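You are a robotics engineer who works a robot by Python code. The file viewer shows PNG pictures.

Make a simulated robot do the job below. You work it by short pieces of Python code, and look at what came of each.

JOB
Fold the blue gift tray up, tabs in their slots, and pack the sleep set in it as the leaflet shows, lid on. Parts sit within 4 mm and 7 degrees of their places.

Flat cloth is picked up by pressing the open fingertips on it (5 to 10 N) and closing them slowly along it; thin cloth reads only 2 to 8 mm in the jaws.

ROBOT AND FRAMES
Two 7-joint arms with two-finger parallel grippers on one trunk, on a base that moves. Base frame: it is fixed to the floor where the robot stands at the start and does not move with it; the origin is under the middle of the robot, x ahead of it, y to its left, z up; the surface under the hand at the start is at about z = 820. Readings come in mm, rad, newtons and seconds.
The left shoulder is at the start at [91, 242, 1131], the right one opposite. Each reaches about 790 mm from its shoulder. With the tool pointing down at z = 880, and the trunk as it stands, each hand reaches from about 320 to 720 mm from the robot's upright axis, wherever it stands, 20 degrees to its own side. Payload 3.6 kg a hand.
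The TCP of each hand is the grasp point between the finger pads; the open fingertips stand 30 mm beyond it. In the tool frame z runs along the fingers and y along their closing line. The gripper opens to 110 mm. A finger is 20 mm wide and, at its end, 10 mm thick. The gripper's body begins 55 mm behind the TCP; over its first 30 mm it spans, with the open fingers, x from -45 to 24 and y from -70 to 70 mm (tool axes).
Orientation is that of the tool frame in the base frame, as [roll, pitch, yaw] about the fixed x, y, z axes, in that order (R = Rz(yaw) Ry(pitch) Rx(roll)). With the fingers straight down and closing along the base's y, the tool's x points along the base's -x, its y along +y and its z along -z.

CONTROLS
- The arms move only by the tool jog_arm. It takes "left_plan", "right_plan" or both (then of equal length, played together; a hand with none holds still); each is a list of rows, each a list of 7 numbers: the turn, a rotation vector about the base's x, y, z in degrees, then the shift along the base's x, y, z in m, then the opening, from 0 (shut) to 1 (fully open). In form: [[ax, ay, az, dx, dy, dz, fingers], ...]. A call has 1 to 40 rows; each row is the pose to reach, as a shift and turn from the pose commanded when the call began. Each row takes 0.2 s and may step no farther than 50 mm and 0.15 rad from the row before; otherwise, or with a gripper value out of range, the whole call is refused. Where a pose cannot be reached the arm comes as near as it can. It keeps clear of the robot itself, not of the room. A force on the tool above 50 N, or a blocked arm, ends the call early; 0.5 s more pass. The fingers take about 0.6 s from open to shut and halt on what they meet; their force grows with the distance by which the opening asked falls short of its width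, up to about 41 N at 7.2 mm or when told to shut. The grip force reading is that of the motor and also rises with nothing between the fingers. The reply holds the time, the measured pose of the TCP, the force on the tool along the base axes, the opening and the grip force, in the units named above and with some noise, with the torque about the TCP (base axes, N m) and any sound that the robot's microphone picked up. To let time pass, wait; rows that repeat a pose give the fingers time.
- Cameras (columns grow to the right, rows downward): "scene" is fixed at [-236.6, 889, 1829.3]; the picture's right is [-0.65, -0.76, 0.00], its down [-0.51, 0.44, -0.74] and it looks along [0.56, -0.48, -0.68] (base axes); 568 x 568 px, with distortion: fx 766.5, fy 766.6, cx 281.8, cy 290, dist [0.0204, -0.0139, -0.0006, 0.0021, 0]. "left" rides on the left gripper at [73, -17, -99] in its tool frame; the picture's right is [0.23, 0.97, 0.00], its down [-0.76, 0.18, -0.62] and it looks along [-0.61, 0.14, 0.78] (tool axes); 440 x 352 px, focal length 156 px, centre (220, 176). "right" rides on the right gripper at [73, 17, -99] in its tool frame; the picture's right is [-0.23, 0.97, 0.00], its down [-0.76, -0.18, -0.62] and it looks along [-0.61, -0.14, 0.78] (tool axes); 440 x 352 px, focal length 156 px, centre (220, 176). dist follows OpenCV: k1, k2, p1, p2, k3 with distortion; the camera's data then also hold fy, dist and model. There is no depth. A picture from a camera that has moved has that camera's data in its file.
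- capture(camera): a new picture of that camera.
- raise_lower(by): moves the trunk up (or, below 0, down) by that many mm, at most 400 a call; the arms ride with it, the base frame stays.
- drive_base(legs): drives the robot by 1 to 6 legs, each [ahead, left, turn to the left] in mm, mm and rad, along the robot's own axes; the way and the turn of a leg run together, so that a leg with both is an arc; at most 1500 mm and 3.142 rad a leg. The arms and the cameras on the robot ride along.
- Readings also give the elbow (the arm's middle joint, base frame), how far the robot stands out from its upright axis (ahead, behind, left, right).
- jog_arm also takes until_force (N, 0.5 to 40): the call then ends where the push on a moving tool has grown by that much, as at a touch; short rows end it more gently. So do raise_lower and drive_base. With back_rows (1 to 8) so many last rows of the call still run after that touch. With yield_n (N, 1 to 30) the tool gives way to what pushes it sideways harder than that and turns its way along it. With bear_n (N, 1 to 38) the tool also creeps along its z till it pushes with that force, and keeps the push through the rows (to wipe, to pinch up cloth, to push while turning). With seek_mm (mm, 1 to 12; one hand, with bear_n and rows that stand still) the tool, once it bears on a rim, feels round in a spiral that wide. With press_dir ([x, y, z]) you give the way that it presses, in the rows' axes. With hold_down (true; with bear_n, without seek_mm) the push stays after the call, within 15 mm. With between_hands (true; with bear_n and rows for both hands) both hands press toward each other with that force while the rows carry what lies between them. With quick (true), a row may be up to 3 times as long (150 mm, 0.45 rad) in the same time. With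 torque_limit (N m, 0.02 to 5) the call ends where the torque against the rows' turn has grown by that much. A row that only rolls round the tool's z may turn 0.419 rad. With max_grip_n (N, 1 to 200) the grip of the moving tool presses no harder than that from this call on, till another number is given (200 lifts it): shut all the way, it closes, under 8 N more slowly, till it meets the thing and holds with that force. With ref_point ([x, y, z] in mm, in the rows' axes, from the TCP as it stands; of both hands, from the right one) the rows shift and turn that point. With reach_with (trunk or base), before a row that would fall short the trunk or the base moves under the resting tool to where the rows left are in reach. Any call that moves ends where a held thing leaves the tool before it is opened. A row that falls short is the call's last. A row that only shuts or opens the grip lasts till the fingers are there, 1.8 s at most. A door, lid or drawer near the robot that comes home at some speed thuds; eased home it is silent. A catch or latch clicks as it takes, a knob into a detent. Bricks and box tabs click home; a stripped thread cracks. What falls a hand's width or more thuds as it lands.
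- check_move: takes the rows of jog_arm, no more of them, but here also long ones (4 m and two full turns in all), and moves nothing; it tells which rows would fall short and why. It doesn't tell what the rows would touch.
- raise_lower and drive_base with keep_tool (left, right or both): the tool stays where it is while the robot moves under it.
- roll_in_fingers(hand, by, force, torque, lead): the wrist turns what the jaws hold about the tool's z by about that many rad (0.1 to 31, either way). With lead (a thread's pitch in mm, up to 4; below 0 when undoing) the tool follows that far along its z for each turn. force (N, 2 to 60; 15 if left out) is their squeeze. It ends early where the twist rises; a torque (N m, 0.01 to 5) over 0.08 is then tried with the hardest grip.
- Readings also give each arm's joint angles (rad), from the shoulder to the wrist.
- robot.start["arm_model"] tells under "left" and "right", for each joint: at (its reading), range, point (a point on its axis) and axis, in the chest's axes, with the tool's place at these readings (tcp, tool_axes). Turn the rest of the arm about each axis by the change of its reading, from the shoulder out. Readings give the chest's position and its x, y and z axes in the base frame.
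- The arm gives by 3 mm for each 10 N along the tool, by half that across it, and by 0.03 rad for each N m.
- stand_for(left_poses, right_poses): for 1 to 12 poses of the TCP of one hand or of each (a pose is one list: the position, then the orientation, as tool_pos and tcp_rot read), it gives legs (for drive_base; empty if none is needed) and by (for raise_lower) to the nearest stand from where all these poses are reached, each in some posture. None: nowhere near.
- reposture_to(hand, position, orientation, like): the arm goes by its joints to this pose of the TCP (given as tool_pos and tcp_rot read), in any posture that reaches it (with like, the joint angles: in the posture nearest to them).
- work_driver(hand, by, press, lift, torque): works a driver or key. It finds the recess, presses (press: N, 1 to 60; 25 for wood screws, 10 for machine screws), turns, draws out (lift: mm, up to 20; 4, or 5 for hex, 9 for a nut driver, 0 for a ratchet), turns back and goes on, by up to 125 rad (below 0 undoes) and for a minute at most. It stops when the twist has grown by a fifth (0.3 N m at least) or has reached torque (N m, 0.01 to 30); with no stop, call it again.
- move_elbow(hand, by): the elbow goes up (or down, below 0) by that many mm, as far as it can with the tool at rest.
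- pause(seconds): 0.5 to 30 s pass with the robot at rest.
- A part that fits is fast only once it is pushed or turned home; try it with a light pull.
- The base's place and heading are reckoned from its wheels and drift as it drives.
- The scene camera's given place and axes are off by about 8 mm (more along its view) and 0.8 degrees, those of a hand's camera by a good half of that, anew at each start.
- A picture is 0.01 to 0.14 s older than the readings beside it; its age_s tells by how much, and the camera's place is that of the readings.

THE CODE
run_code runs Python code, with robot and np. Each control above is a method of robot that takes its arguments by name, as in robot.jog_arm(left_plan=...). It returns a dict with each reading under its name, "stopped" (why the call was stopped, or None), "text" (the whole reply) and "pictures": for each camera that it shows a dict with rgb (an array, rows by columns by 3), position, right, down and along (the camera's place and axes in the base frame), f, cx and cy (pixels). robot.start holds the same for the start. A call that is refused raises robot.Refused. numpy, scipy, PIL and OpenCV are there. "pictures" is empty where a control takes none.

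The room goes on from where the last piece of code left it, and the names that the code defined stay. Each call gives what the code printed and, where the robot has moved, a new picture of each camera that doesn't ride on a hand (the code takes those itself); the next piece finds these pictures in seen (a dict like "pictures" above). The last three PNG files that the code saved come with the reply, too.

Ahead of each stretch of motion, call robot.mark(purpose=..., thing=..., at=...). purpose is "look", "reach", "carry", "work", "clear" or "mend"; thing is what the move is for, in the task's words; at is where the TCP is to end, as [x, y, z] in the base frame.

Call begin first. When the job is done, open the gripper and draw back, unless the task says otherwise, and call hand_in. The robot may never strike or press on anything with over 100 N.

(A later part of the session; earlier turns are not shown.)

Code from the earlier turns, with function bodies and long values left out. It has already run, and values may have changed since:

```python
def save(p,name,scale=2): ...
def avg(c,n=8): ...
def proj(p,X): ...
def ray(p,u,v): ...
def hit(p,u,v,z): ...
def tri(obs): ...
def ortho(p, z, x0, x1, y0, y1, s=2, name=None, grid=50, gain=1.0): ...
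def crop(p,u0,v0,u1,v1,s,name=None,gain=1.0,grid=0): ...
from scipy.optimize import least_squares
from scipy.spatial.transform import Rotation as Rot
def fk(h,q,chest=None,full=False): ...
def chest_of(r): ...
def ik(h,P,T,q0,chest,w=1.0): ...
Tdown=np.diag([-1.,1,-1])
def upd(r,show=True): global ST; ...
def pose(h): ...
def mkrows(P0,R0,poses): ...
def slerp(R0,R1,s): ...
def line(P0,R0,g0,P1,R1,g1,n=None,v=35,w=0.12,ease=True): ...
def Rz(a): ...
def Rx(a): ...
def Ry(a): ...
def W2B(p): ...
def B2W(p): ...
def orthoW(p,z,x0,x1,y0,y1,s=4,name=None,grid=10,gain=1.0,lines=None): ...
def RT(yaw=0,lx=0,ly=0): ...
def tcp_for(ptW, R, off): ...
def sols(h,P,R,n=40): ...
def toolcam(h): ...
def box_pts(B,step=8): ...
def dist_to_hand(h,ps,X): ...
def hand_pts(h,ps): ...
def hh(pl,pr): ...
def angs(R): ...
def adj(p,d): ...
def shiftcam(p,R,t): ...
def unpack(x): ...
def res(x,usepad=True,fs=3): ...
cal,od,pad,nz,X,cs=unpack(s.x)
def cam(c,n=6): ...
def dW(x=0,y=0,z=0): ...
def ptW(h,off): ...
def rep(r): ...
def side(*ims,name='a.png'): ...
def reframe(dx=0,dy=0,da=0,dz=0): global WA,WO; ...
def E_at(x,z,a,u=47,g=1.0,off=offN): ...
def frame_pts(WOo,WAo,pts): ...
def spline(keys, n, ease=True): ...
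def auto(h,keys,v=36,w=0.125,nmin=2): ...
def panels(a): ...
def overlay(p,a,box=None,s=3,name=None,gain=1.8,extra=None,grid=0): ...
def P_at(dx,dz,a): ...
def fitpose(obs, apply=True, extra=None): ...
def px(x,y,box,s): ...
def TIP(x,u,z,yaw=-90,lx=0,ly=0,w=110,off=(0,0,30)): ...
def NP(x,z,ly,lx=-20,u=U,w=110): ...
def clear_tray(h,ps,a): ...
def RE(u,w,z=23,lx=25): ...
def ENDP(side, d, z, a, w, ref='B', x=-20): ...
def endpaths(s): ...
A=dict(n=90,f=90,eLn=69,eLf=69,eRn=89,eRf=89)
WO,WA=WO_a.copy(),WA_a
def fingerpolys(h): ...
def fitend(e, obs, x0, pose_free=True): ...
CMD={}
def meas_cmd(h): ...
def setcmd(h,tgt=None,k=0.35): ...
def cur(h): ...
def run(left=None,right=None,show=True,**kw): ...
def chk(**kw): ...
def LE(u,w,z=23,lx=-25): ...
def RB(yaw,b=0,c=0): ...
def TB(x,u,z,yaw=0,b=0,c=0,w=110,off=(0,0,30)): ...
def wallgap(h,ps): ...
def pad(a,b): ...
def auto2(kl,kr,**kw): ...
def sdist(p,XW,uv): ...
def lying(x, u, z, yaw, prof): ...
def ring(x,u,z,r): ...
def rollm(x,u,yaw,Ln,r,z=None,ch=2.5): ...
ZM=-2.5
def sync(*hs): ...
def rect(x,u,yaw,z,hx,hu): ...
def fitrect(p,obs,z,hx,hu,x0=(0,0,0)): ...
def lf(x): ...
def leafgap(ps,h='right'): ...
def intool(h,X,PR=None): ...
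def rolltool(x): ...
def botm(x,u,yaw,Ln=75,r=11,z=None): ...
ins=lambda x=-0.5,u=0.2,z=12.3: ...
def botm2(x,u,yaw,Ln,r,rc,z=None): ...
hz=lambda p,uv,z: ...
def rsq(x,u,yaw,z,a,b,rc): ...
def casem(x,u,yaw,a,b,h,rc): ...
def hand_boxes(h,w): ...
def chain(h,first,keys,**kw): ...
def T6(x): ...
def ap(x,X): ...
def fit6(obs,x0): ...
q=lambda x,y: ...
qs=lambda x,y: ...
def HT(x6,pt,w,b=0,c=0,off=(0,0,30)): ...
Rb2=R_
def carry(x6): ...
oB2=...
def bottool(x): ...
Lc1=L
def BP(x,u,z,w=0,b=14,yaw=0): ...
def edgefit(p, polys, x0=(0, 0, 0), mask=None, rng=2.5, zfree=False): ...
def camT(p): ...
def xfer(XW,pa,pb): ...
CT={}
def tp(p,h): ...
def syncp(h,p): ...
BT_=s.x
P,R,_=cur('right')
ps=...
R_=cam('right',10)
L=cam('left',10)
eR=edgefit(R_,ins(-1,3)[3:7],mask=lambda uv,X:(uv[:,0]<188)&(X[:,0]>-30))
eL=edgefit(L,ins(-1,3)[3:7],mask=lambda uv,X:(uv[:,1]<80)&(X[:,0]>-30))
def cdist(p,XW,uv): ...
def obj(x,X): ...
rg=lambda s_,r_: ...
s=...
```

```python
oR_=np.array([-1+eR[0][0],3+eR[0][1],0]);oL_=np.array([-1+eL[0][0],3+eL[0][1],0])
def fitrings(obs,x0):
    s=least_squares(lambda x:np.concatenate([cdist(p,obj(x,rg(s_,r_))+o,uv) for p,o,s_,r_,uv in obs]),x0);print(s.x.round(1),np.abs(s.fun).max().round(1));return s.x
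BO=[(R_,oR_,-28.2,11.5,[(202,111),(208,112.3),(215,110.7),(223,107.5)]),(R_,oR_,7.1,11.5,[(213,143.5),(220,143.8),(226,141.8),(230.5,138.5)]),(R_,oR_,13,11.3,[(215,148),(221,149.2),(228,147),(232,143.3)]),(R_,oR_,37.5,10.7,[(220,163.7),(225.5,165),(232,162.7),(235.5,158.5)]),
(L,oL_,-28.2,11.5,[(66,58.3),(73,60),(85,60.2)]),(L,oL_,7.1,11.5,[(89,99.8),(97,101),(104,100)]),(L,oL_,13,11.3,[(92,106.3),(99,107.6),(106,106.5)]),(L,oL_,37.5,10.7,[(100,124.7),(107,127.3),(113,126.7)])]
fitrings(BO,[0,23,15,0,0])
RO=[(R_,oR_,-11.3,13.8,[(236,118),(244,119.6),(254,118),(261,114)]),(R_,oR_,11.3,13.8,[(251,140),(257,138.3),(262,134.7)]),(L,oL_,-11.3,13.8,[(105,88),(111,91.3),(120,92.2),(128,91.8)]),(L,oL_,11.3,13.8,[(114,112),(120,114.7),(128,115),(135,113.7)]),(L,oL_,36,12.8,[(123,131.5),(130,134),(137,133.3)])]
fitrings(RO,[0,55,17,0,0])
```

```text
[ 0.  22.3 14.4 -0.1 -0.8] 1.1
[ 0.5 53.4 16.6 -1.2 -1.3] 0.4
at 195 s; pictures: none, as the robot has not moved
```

```python
reframe(-0.6,2.7,0)
oC=[(199.3,160),(201.5,142),(206,134),(212,131.3),(225,133.7),(238,137),(242,141),(245,149),(241,161),(235.5,171.5),(229,174.2),(216,172.3),(205,170),(200.3,166)]
s=least_squares(lambda x:sdist(Lc1,casem(x[0],x[1],x[2],x[3],x[3],x[4],x[5]),oC),[134,-110,-41,35,13,9]);print(s.x.round(1),s.fun.round(1));CS=s.x
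Pt,Rt=tp(Lc1,'left');Ro=Rt.T@Rz(WA)@Rz(CS[2]);po=Rt.T@(W2B([CS[0],CS[1],ZM])-Pt);print('case bottom centre in tool',po.round(1),Rot.from_matrix(Ro@Tdown).as_euler('xyz',degrees=True).round(1))
GC=(Ro,po)
def place(G,x,u,z,yaw=0,b=0,c=0,w=0):
    Rw=Rz(WA)@Rz(yaw)@Rx(b)@Ry(c);R=Rw@G[0].T;return (W2B([x,u,z])-R@G[1],R,w/110)
def held(G,PR,X): return B2W(PR[0]+(np.asarray(X,float)@G[0].T+G[1])@PR[1].T)
CM=[rsq(0,0,0,0,CS[3],CS[3],CS[5]),rsq(0,0,0,CS[4],CS[3],CS[3],CS[5])]
overlay(L,None,(180,115,265,190),12,'a.png',1.0,extra=[held(GC,tp(L,'left'),m) for m in CM],grid=10)
sync('left','right')
kr=[TB(0,0,62,0,10,-10,34),TB(-15,-130,70,2,4,-8,44),TB(-42,-390,60,7,0,-10,50),TB(-52,-456,40,8,0,-10,50)]
pr=auto('right',kr,v=42);n=len(pr)
pl=[cur('left')]*3+auto('left',[place(GC,-8,80,62,0,0,0),place(GC,-20.8,-12.4,48,0,8,0)],nmin=n-3);pl,pr=pad(pl,pr)
print(n,[hh(a,b) for a,b in zip(pl,pr)],leafgap(pr),clear_tray('right',pr,A),clear_tray('left',pl,A));chk(left=pl+[place(GC,-20.8,-12.4,12,0,10,0)],right=pr+[TB(-45,-457,4,10,0,-10,45)])
```

```text
[ 134.4 -109.5  -40.4   36.3   12.9    9.9] [-0.3  0.4 -0.2  0.5  0.1 -0.2 -0.8  1.1 -0.8 -0.1  0.5  0.2  0.1 -0.5]
case bottom centre in tool [ 2.4  0.5 37.3] [-0.1 16.3 -0.8]
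18 [69.3, 72.8, 81.2, 90.3, 105.8, 125.4, 145.5, 164.6, 186.1, 208.3, 230.1, 250.0, 267.0, 280.6, 290.6, 298.0, 303.5, 307.8] [442.0, 440.0, 433.0, 418.0, 393.0, 363.0, 332.0, 300.0, 266.0, 231.0, 197.0, 165.0, 134.0, 110.0, 93.0, 80.0, 72.0, 69.0] [36.0, 39.3, 39.9, 29.2, 23.3, 31.1, 32.0, 52.2, 85.4, 122.5, 160.6, 197.6, 231.7, 261.4, 285.0, 302.2, 316.2, 327.5] [70.8, 70.8, 70.8, 64.5, 56.8, 48.2, 39.3, 31.4, 27.1, 26.9, 26.8, 28.6, 32.8, 29.9, 27.0, 24.3, 21.9, 19.9]
every row is in reach
at 195 s; pictures: scene, a.png
```

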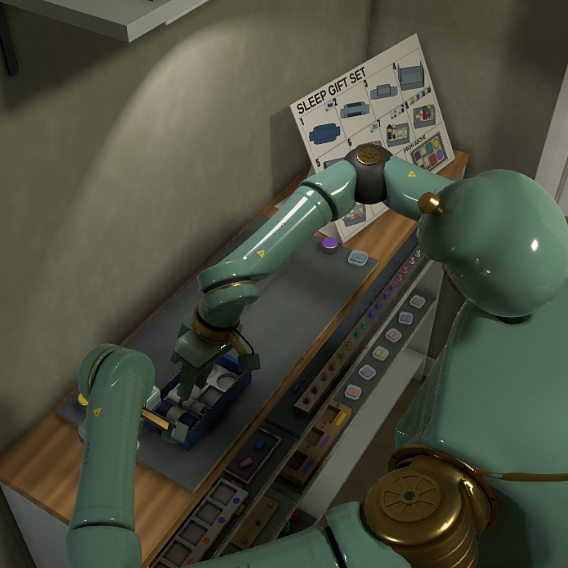

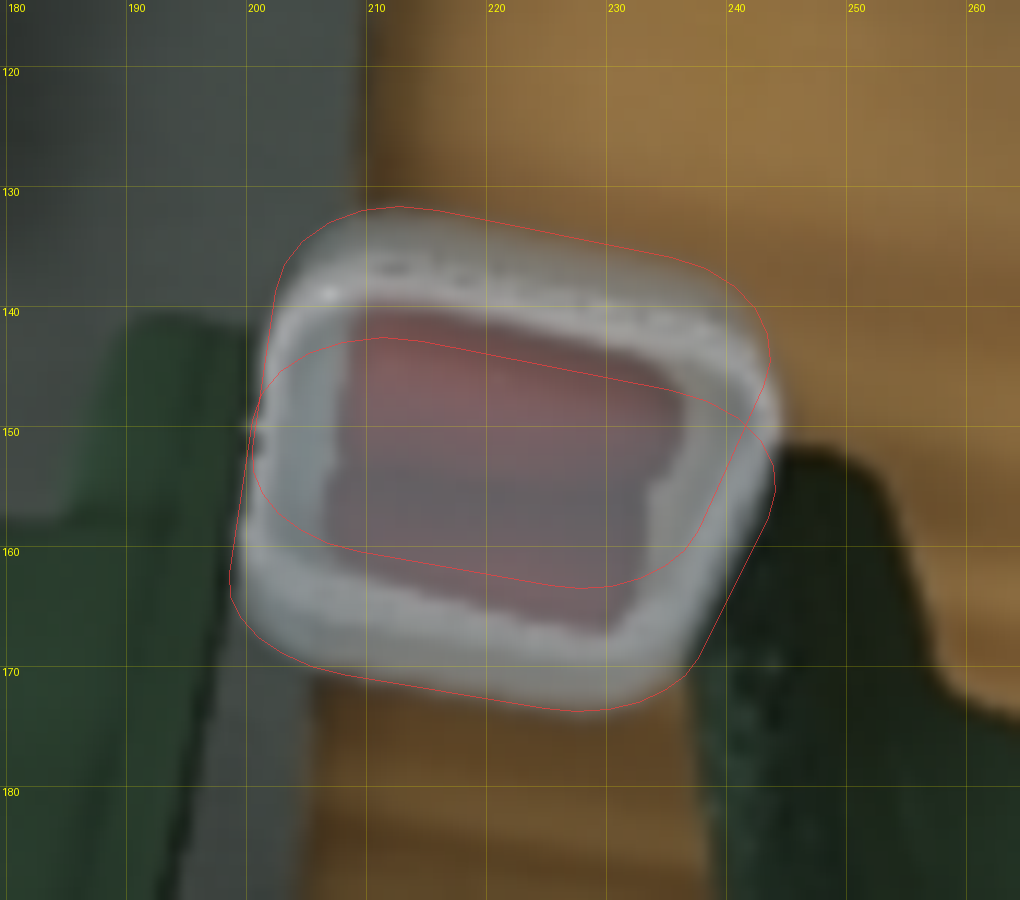

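```python
robot.mark(purpose='carry',thing='pink earplug case (right hand goes on to the teal case)',at=pl[-1][0].tolist())
r=run(left=pl,right=pr)
S=cam('scene');L=cam('left',10);R_=cam('right',10);Rt1=R_
print(edgefit(L,ins(0,0)[3:7],mask=lambda uv,X:(uv[:,0]<180)&(X[:,0]>-30)),held(GC,tp(L,'left'),[[0,0,0]]).round(1))
overlay(L,None,(110,60,330,240),5,'a.png',1.7,extra=ins(0,0),grid=20)
crop(R_,130,60,290,210,6.5,'b.png',1.4,10)
```

```text
t 199.6 stopped:  {}
  left tipW [-20.2, -14.6, 56.7] ang [-2.9, 7.3, -16.2] F_W [0.3, -0.3, -0.5] w 34.3 10.6 q [1.63, 0.25, -1.53, 1.74, 1.86, -2.09, 2.11]
  right tipW [-53.5, -458.8, 37.9] ang [7.8, 1.2, -9.6] F_W [-0.9, -0.4, -0.3] w 49.8 0.0 q [2.42, 1.31, -2.48, 1.97, -1.99, 1.31, -3.0]
(array([ 2.88,  0.4 , -0.76, -0.23]), 26, 0.14) [[-21.4 -12.5  48.4]]
at 200 s; pictures: scene, a.png, b.png
```

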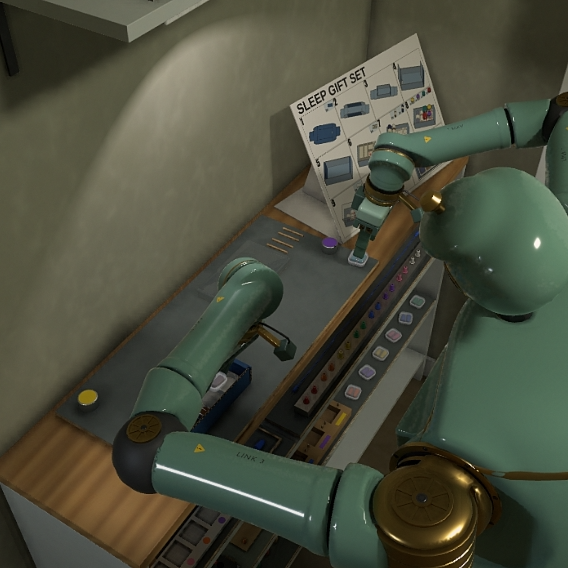

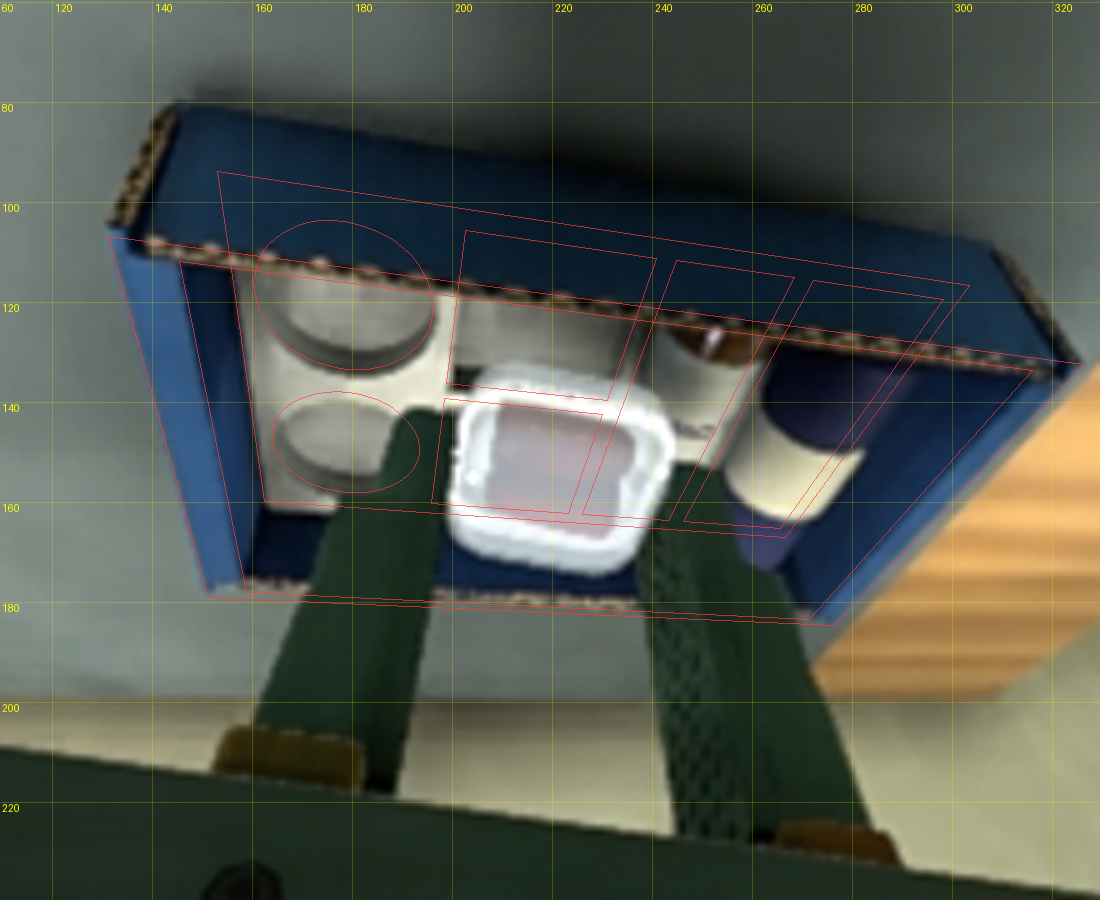

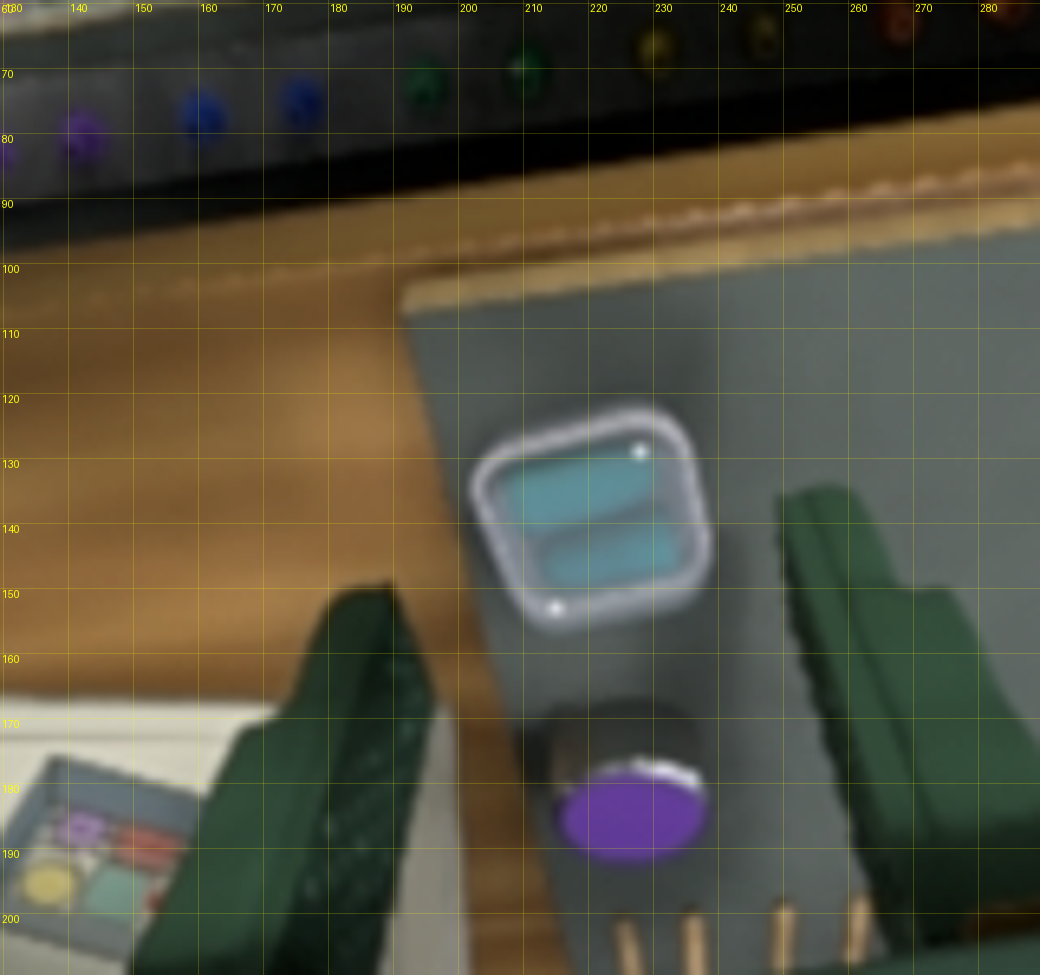

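```python
syncp('left',L)
ps=[place(GC,-19.8,-12.4,z,0,b,0) for z,b in((40,8.5),(30,9.5),(23,10),(19,10))]
r=run(left=ps)
L=cam('left',10)
print(edgefit(L,ins(1,0)[3:7],mask=lambda uv,X:(uv[:,0]<180)&(X[:,0]>-18)),held(GC,tp(L,'left'),[[0,0,0]]).round(1))
overlay(L,None,(130,90,310,230),6,'a.png',1.5,extra=ins(1,0)+[held(GC,tp(L,'left'),CM[0])],grid=20)
crop(Rt1,190,110,250,200,12,'b.png',1.5,5)
```

```text
t 200.8 stopped:  {}
  left tipW [-18.8, -14.5, 23.7] ang [-3.5, 9.9, -16.7] F_W [0.3, 0.6, -0.6] w 34.3 9.7 q [1.58, 0.22, -1.58, 1.7, 1.78, -2.08, 2.1]
  right tipW [-53.5, -457.9, 37.9] ang [7.8, 1.2, -9.6] F_W [-0.4, -0.7, -0.8] w 49.8 0.0 q [2.41, 1.31, -2.47, 1.97, -1.98, 1.31, -3.0]
(array([ 2.44,  0.19,  0.95, -0.1 ]), 12, 0.11) [[-18.7 -12.1  17.6]]
at 201 s; pictures: scene, a.png, b.png
```

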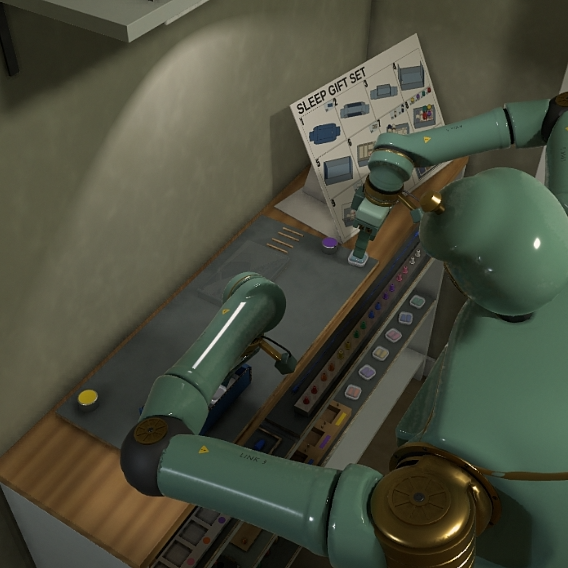

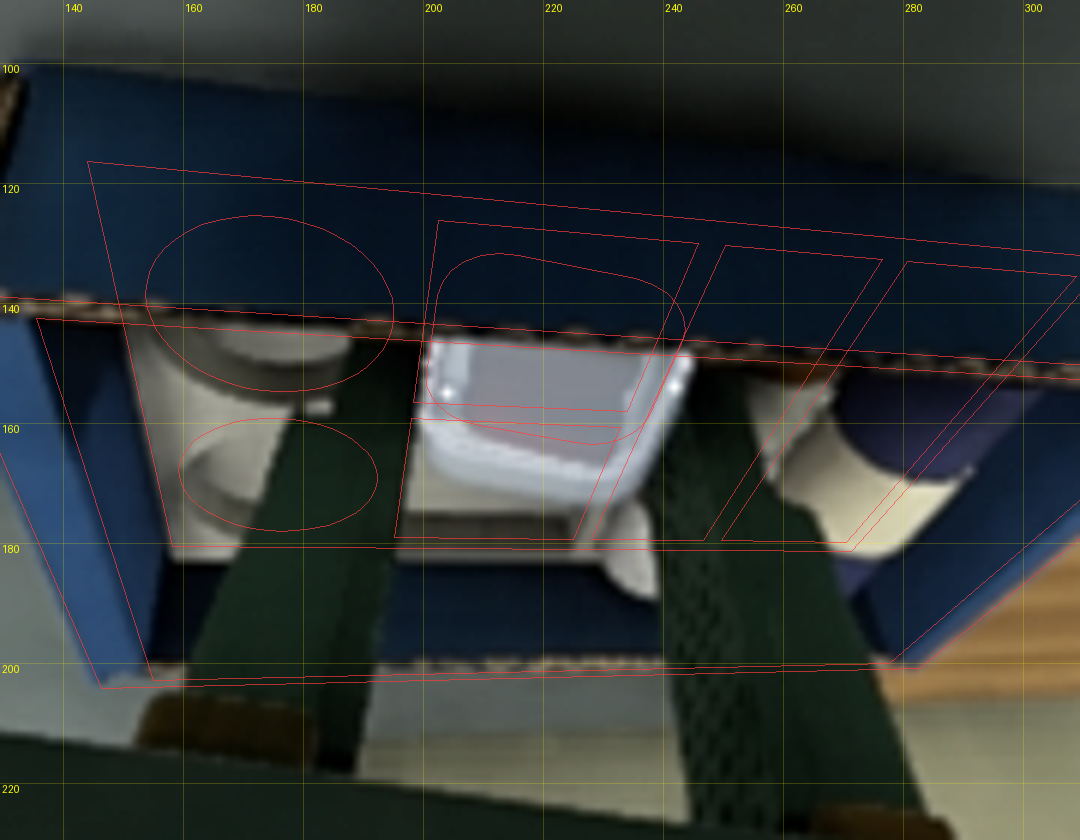

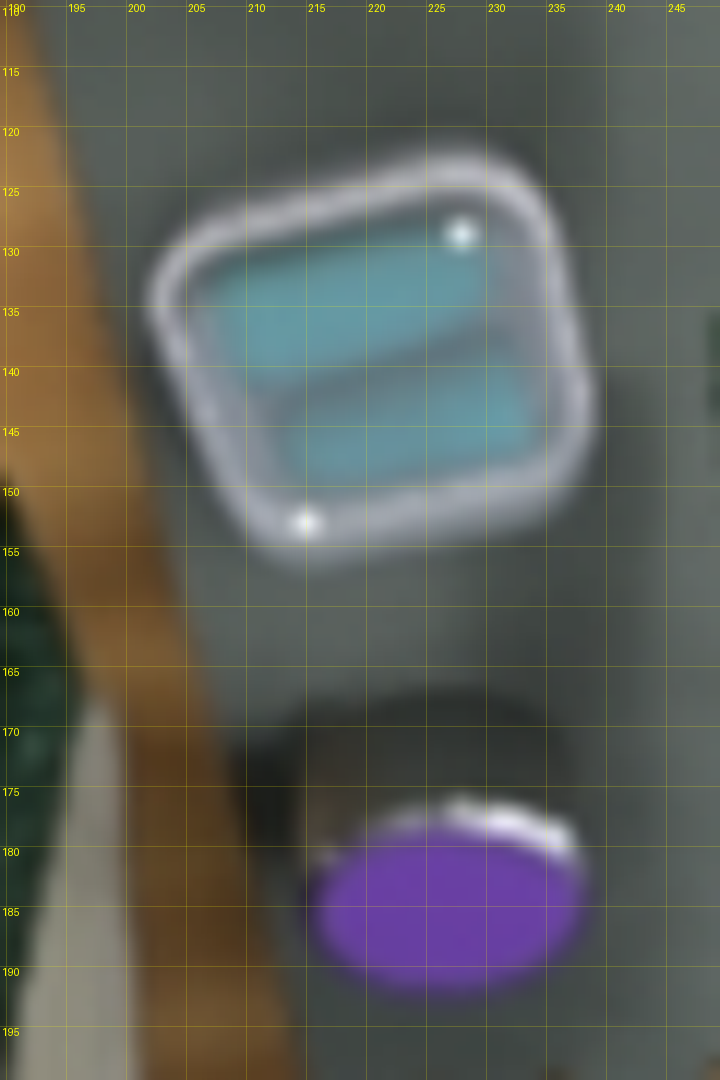

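```python
syncp('left',L)
r=run(left=[place(GC,-17.8,-12.0,16.5,0,10,0),place(GC,-17.8,-12.0,13.6,0,10,0)],until_force=2.5)
P,R,_=cur('left')
ps=[(P,R,38.5/110),(P,R,38.5/110),(P+dW(0,-0.5,3),R,38.5/110),(P+dW(-1,-2,12),R,39/110),(P+dW(-2,-3,26),R,40/110)]
robot.mark(purpose='clear',thing='pink earplug case',at=ps[-1][0].tolist())
r=run(left=ps)
L=cam('left',10);S=cam('scene')
overlay(L,None,(130,80,310,220),6,'a.png',1.5,extra=ins(2,0),grid=20);crop(S,180,340,270,430,10,'b.png',1.6)
```

```text
t 201.5 stopped:  {}
  left tipW [-17.5, -14.5, 21.8] ang [-3.7, 9.3, -16.3] F_W [-0.4, -0.4, 0.9] w 34.3 10.8 q [1.58, 0.22, -1.57, 1.69, 1.78, -2.07, 2.08]
  right tipW [-53.6, -457.9, 37.9] ang [7.8, 1.2, -9.6] F_W [0.6, -1.4, 0.0] w 49.8 0.0 q [2.41, 1.31, -2.47, 1.97, -1.98, 1.31, -3.0]
t 203.6 stopped:  {}
  left tipW [-21.2, -17.0, 47.4] ang [-3.7, 9.4, -16.2] F_W [-0.4, 0.1, -0.7] w 40.5 0.1 q [1.64, 0.22, -1.57, 1.72, 1.86, -2.1, 2.12]
  right tipW [-53.6, -457.9, 37.9] ang [7.8, 1.2, -9.6] F_W [-0.4, -0.1, 0.0] w 49.8 0.1 q [2.41, 1.31, -2.47, 1.97, -1.98, 1.31, -3.0]
at 204 s; pictures: scene, a.png, b.png
```

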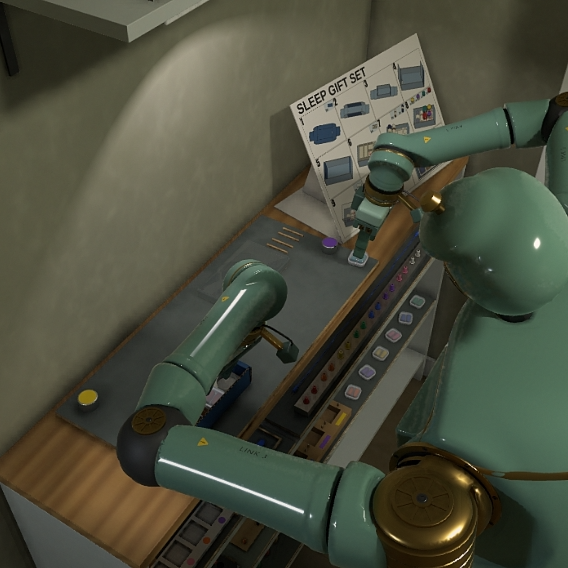

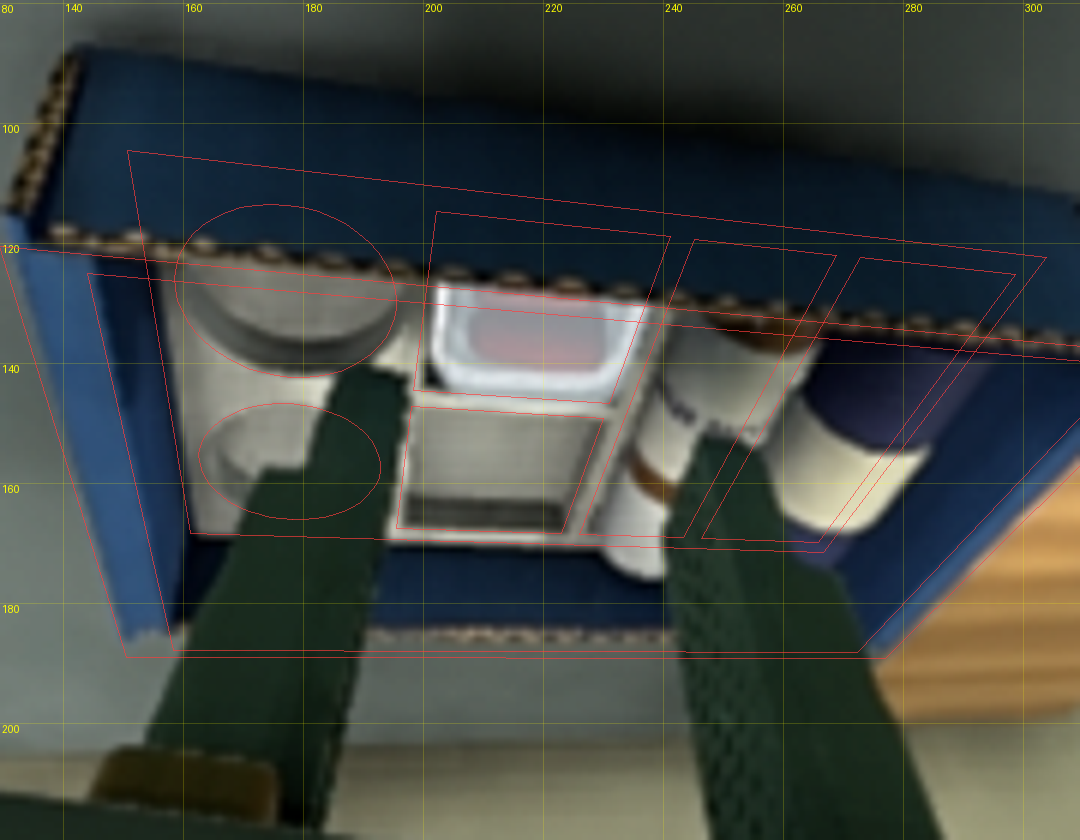

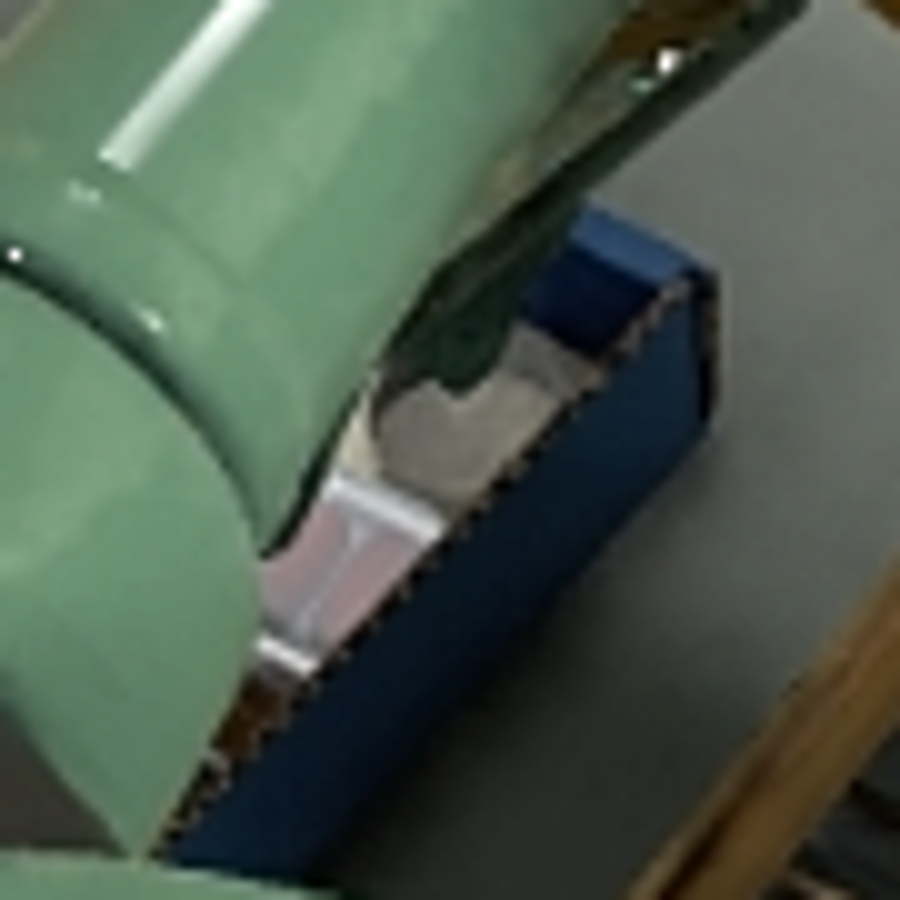

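```python
oT2=[(201.7,134.5),(204,129),(208,127),(218,124),(227,121.3),(233,123.5),(236.5,129),(239.3,142),(238,148.5),(234,153),(224,155),(215,156.8),(210,154),(205,144.5)]
s=least_squares(lambda x:sdist(Rt1,casem(x[0],x[1],x[2],x[3],x[3],12.9,x[4]),oT2),[-45,-456,8,36,9]);print(s.x.round(1),s.fun.round(1));TE=s.x
oU2=[(215.5,185.5),(219,180),(226,178),(233,179),(238,184.5),(235,189.5),(227,192.2),(219,190.3)]
s=least_squares(lambda x:sdist(Rt1,ring(x[0],x[1],16.6,x[2]),oU2),[20,-454,14.5]);print(s.x.round(1),s.fun.round(1));PU=s.x
syncp('right',Rt1);setcmd('left');YEL=(147.9,101.5,16.6)
c0=np.array([TE[0],TE[1],4.9])+1.3*(Rz(TE[2])@[1,0,0])
pr=auto('right',[TB(*c0,TE[2],0,-13,48,off=(0,0,48)),TB(*c0,TE[2],0,-14,45)],v=9)
pl=auto('left',[TB(-12,-8,62,-3,6,-13,42),TB(70,55,66,-2,2,-5,46),TB(YEL[0]-8,YEL[1],46,0,0,0,46)],v=30);pl,pr=pad(pl,pr)
print(len(pl),wallgap('left',pl),clear_tray('left',pl,A),leafgap(pr)[-1]);chk(left=pl+[TB(YEL[0]-6,YEL[1],10.5,0,0,0,42)],right=pr+[pr[-1]])
```

```text
[ -43.  -456.6   14.2   33.8    8.4] [ 1.6  0.5 -0.6 -1.1 -0.8  0.1  1.5  0.7 -0.9  0.1 -0.8 -0.5 -0.1 -0.1]
[  20.3 -455.4   15. ] [-0.   0.2 -0.  -0.1 -0.   0.1  0.2 -0.2]
12 [211.0, 204.0, 195.0, 179.0, 158.0, 134.0, 111.0, 91.0, 72.0, 55.0, 41.0, 30.0] [17.6, 24.7, 32.3, 41.0, 29.2, 25.1, 26.0, 36.0, 48.7, 61.9, 73.4, 82.7] 41.0
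right hand would fall short: row 2, 3, 4, 5 (row 2: joint 3, 7 at its end (1 is at the shoulder); short by 5.0 mm and 0.052 rad; another posture of the arm reaches the last pose; with reach_with the robot looks for a place from which the rows are in reach)
at 204 s; pictures: scene
```

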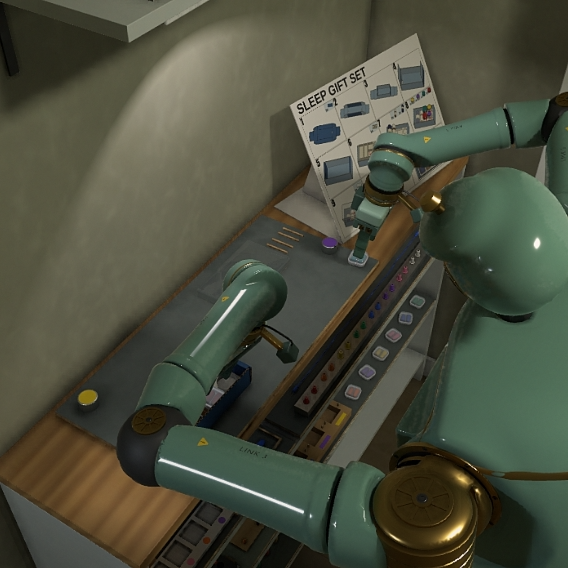

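```python
orthoW(Rt1,5,-75,-15,-490,-425,14,'a.png',10,1.5)
for yw,c_,b_ in[(10,-14,0),(8,-14,0),(6,-14,0),(10,-18,0),(8,-10,0),(12,-20,0)]:
    print(yw,c_,end=' ');chk(right=auto('right',[TB(*c0,yw,b_,c_,48,off=(0,0,48)),TB(*c0,yw,b_,c_,45)],v=9))
```

```text
10 -14 every row is in reach
8 -14 every row is in reach
6 -14 every row is in reach
10 -18 every row is in reach
8 -10 every row is in reach
12 -20 every row is in reach
at 204 s; pictures: scene, a.png
```

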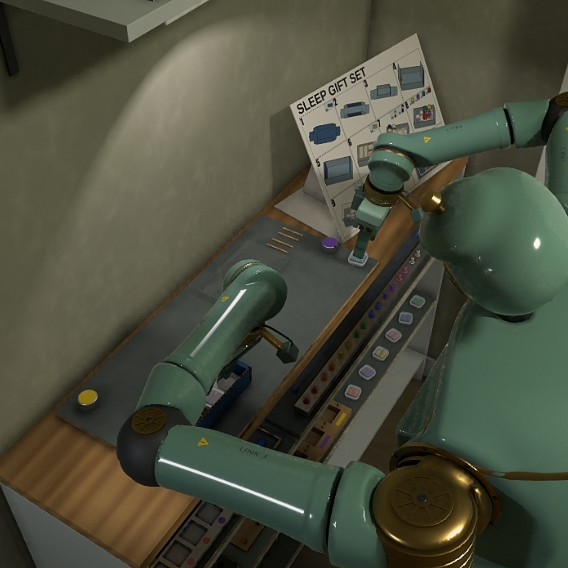

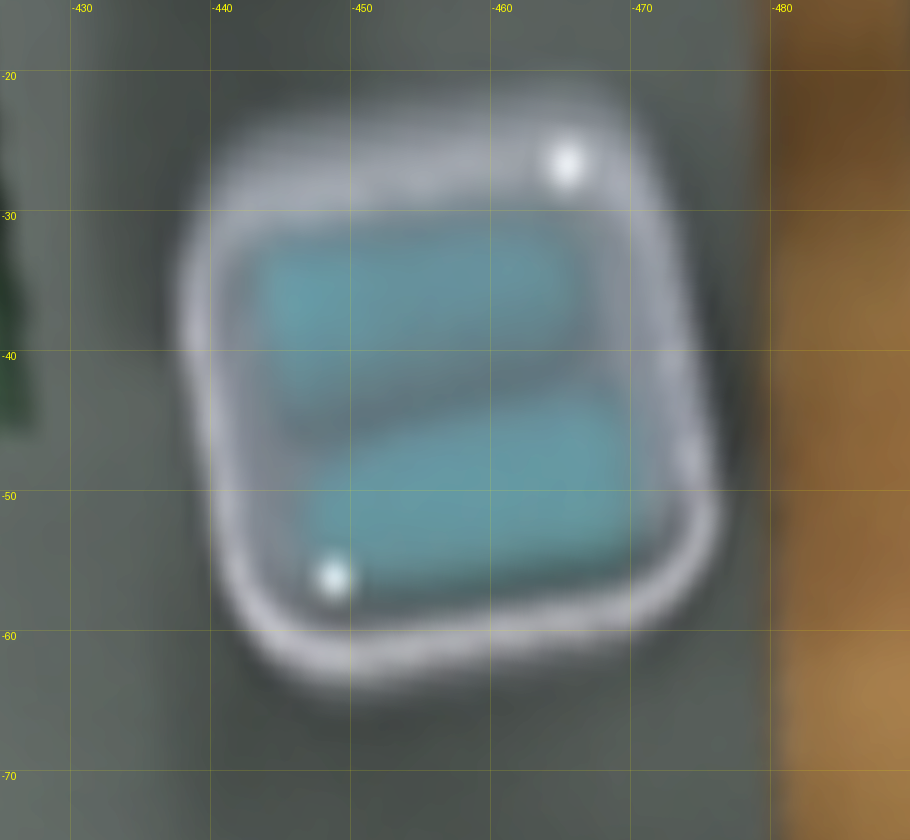

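```python
c0=np.array([-44.7,-456.8,4.9])+1.3*(Rz(9.6)@[1,0,0])
pr=auto('right',[TB(*c0,9.3,0,-13,48,off=(0,0,48)),TB(*c0,9.6,0,-14,45)],v=9);pl,pr=pad(pl,pr)
robot.mark(purpose='reach',thing='teal earplug case (left hand goes to the yellow tin)',at=pr[-1][0].tolist())
r=run(left=pl,right=pr)
S=cam('scene',10);L=cam('left',10);R_=cam('right',10);Ly=L
crop(S,135,335,265,455,8,'a.png',1.7,10);crop(R_,170,100,270,200,10,'b.png',1.4,10);crop(L,160,90,280,190,9,'c.png',1.6,10)
```

```text
t 206.5 stopped:  {}
  left tipW [140.2, 102.7, 46.7] ang [0.3, 0.0, 0.2] F_W [-0.0, 0.3, 0.4] w 44.8 0.1 q [1.63, 0.08, -1.24, 0.55, 1.87, -1.97, 1.05]
  right tipW [-43.6, -455.5, 6.0] ang [9.7, 2.8, -13.7] F_W [0.5, -0.5, 0.2] w 44.8 0.0 q [2.23, 1.34, -2.36, 1.96, -2.04, 1.17, -2.96]
at 206 s; pictures: scene, a.png, b.png, c.png
```

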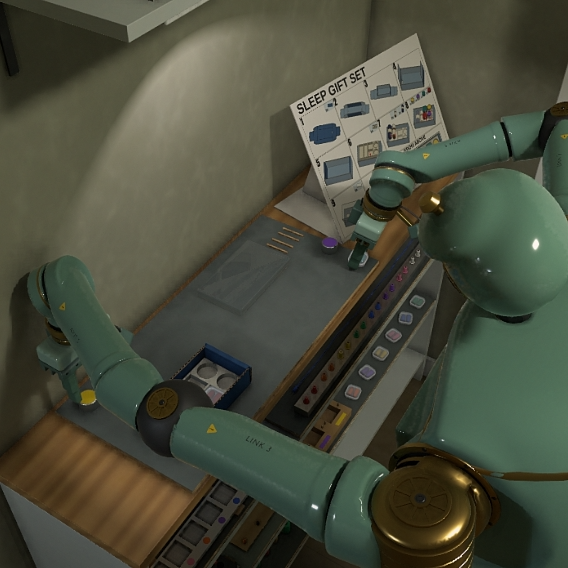

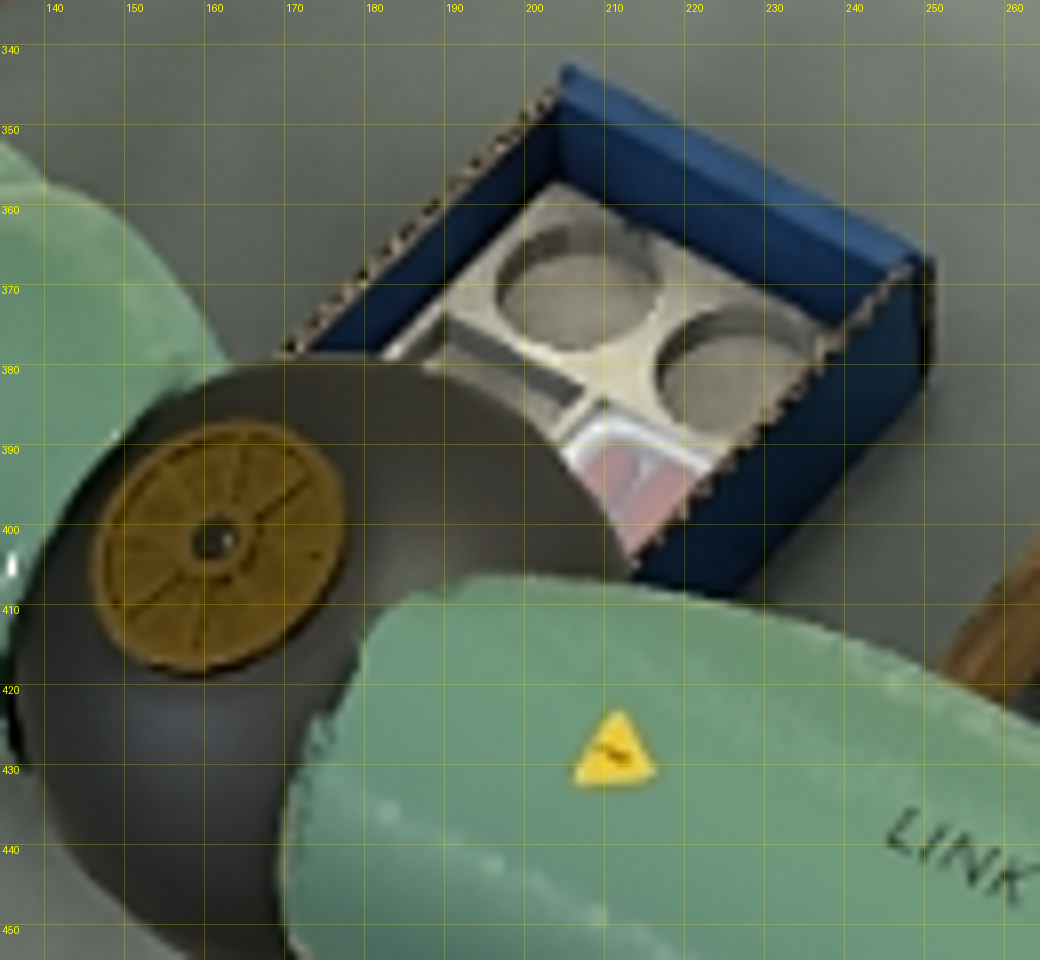

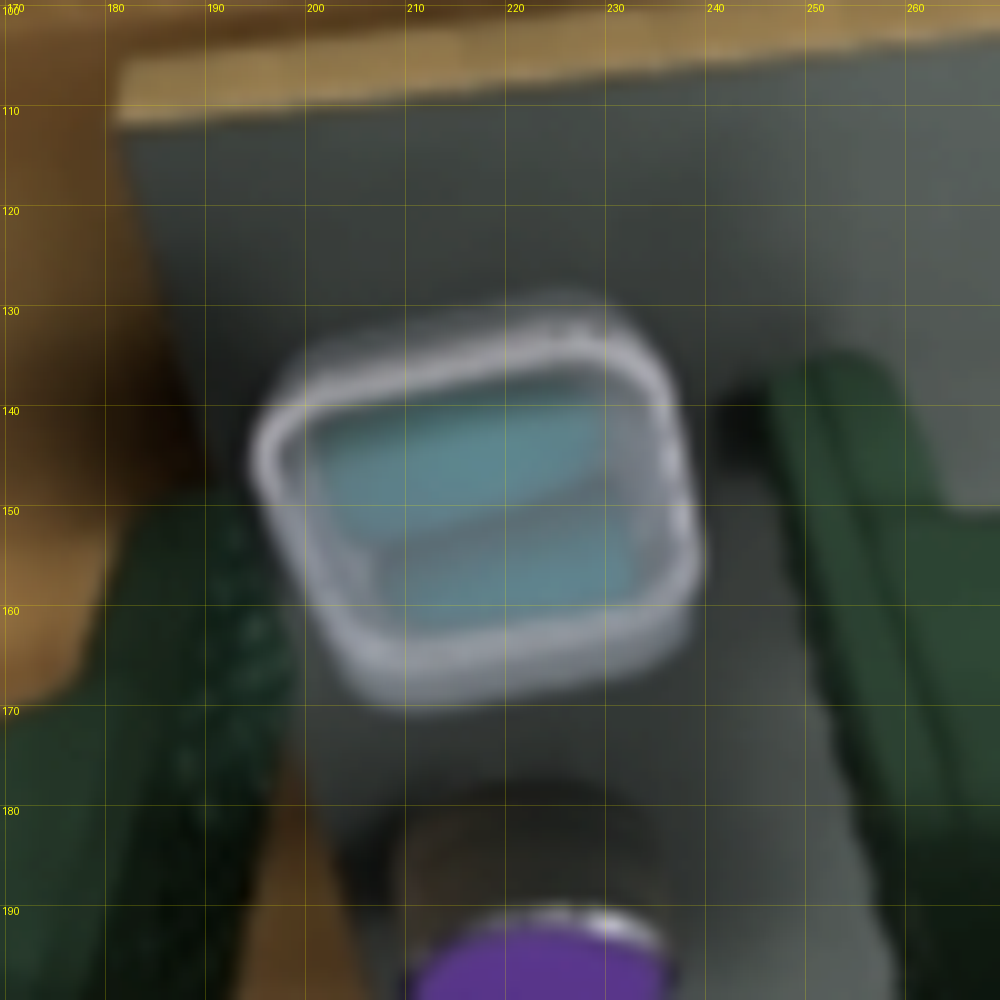

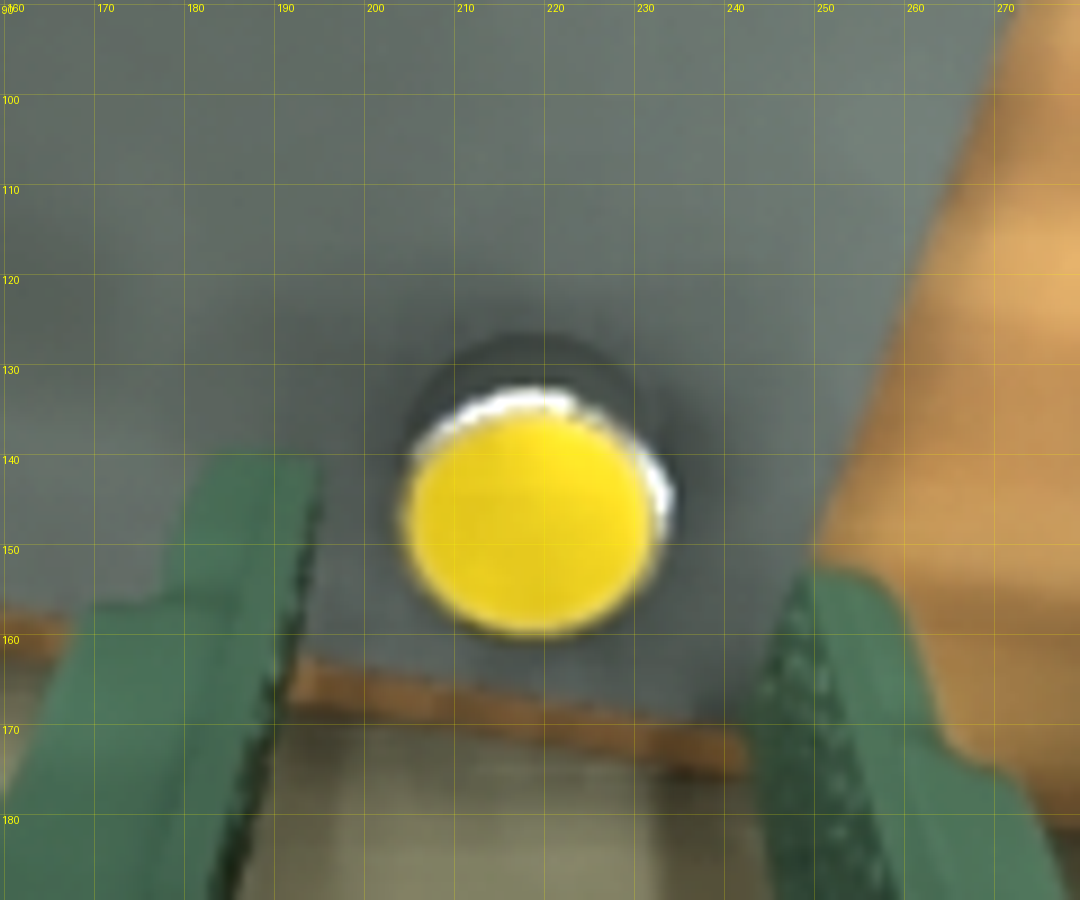

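```python
oY=[(204.5,147),(208,139),(213,136),(219,135),(227,138.5),(232,147),(228,156),(218.5,160),(209,156.5)]
s=least_squares(lambda x:sdist(Ly,ring(x[0],x[1],16.6,x[2]),oY),[147,101,14.5]);print(s.x.round(1),s.fun.round(1));YL=s.x
oT3=[(194.3,145),(197,138),(201,134),(212,131),(226,128),(232,130.3),(237,138),(240,155),(238.5,163),(234,167),(222,169.5),(210,171.3),(205,168.5),(198,157)]
s=least_squares(lambda x:sdist(R_,casem(x[0],x[1],x[2],x[3],x[3],12.9,x[4]),oT3),[-45,-456,8,36,9]);print(s.x.round(1),s.fun.round(1),intool('right',[[0,0,30]],tp(R_,'right')).round(1));TE=s.x
syncp('left',Ly);syncp('right',R_)
c0=np.array([TE[0],TE[1],4.9])+1.3*(Rz(9.6)@[1,0,0])
pl=auto('left',[TB(YL[0]-5.8,YL[1],26,0,0,0,44),TB(YL[0]-5.8,YL[1],10.4,0,0,0,42)],v=11)
pr=[TB(*c0,9.6,0,-14,42)]+[TB(*c0,9.6,0,-14,0)]*(len(pl)-1)
robot.mark(purpose='reach',thing='yellow tin and teal earplug case',at=pl[-1][0].tolist())
r=run(left=pl,right=pr,max_grip_n=12)
L=cam('left',10);R_=cam('right',10);Rt2=R_
crop(R_,170,100,270,200,10,'b.png',1.4,10);crop(L,160,110,280,210,9,'c.png',1.6,10)
```

```text
[148.5 101.1  14.7] [-0.2  0.1  0.1  0.2 -0.3  0.1 -0.1  0.2 -0.1]
[ -43.  -457.1   12.2   35.9   10.2] [ 1.3 -0.3  0.  -0.2 -0.  -0.3  0.6 -0.1 -0.5  0.3 -0.   0.3 -0.5 -0.7] [[ -44.  -454.9    6.6]]
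t 207.7 stopped:  {}
  left tipW [142.9, 100.6, 10.2] ang [-0.1, -0.1, 0.2] F_W [0.2, 0.7, 0.3] w 42.1 0.0 q [1.6, -0.01, -1.24, 0.34, 1.79, -1.84, 0.88]
  right tipW [-38.9, -458.9, 4.9] ang [9.0, 2.0, -13.8] F_W [-0.4, 0.4, 0.5] w 34.3 10.5 q [2.18, 1.34, -2.31, 1.95, -2.07, 1.18, -2.95]
at 208 s; pictures: scene, b.png, c.png
```

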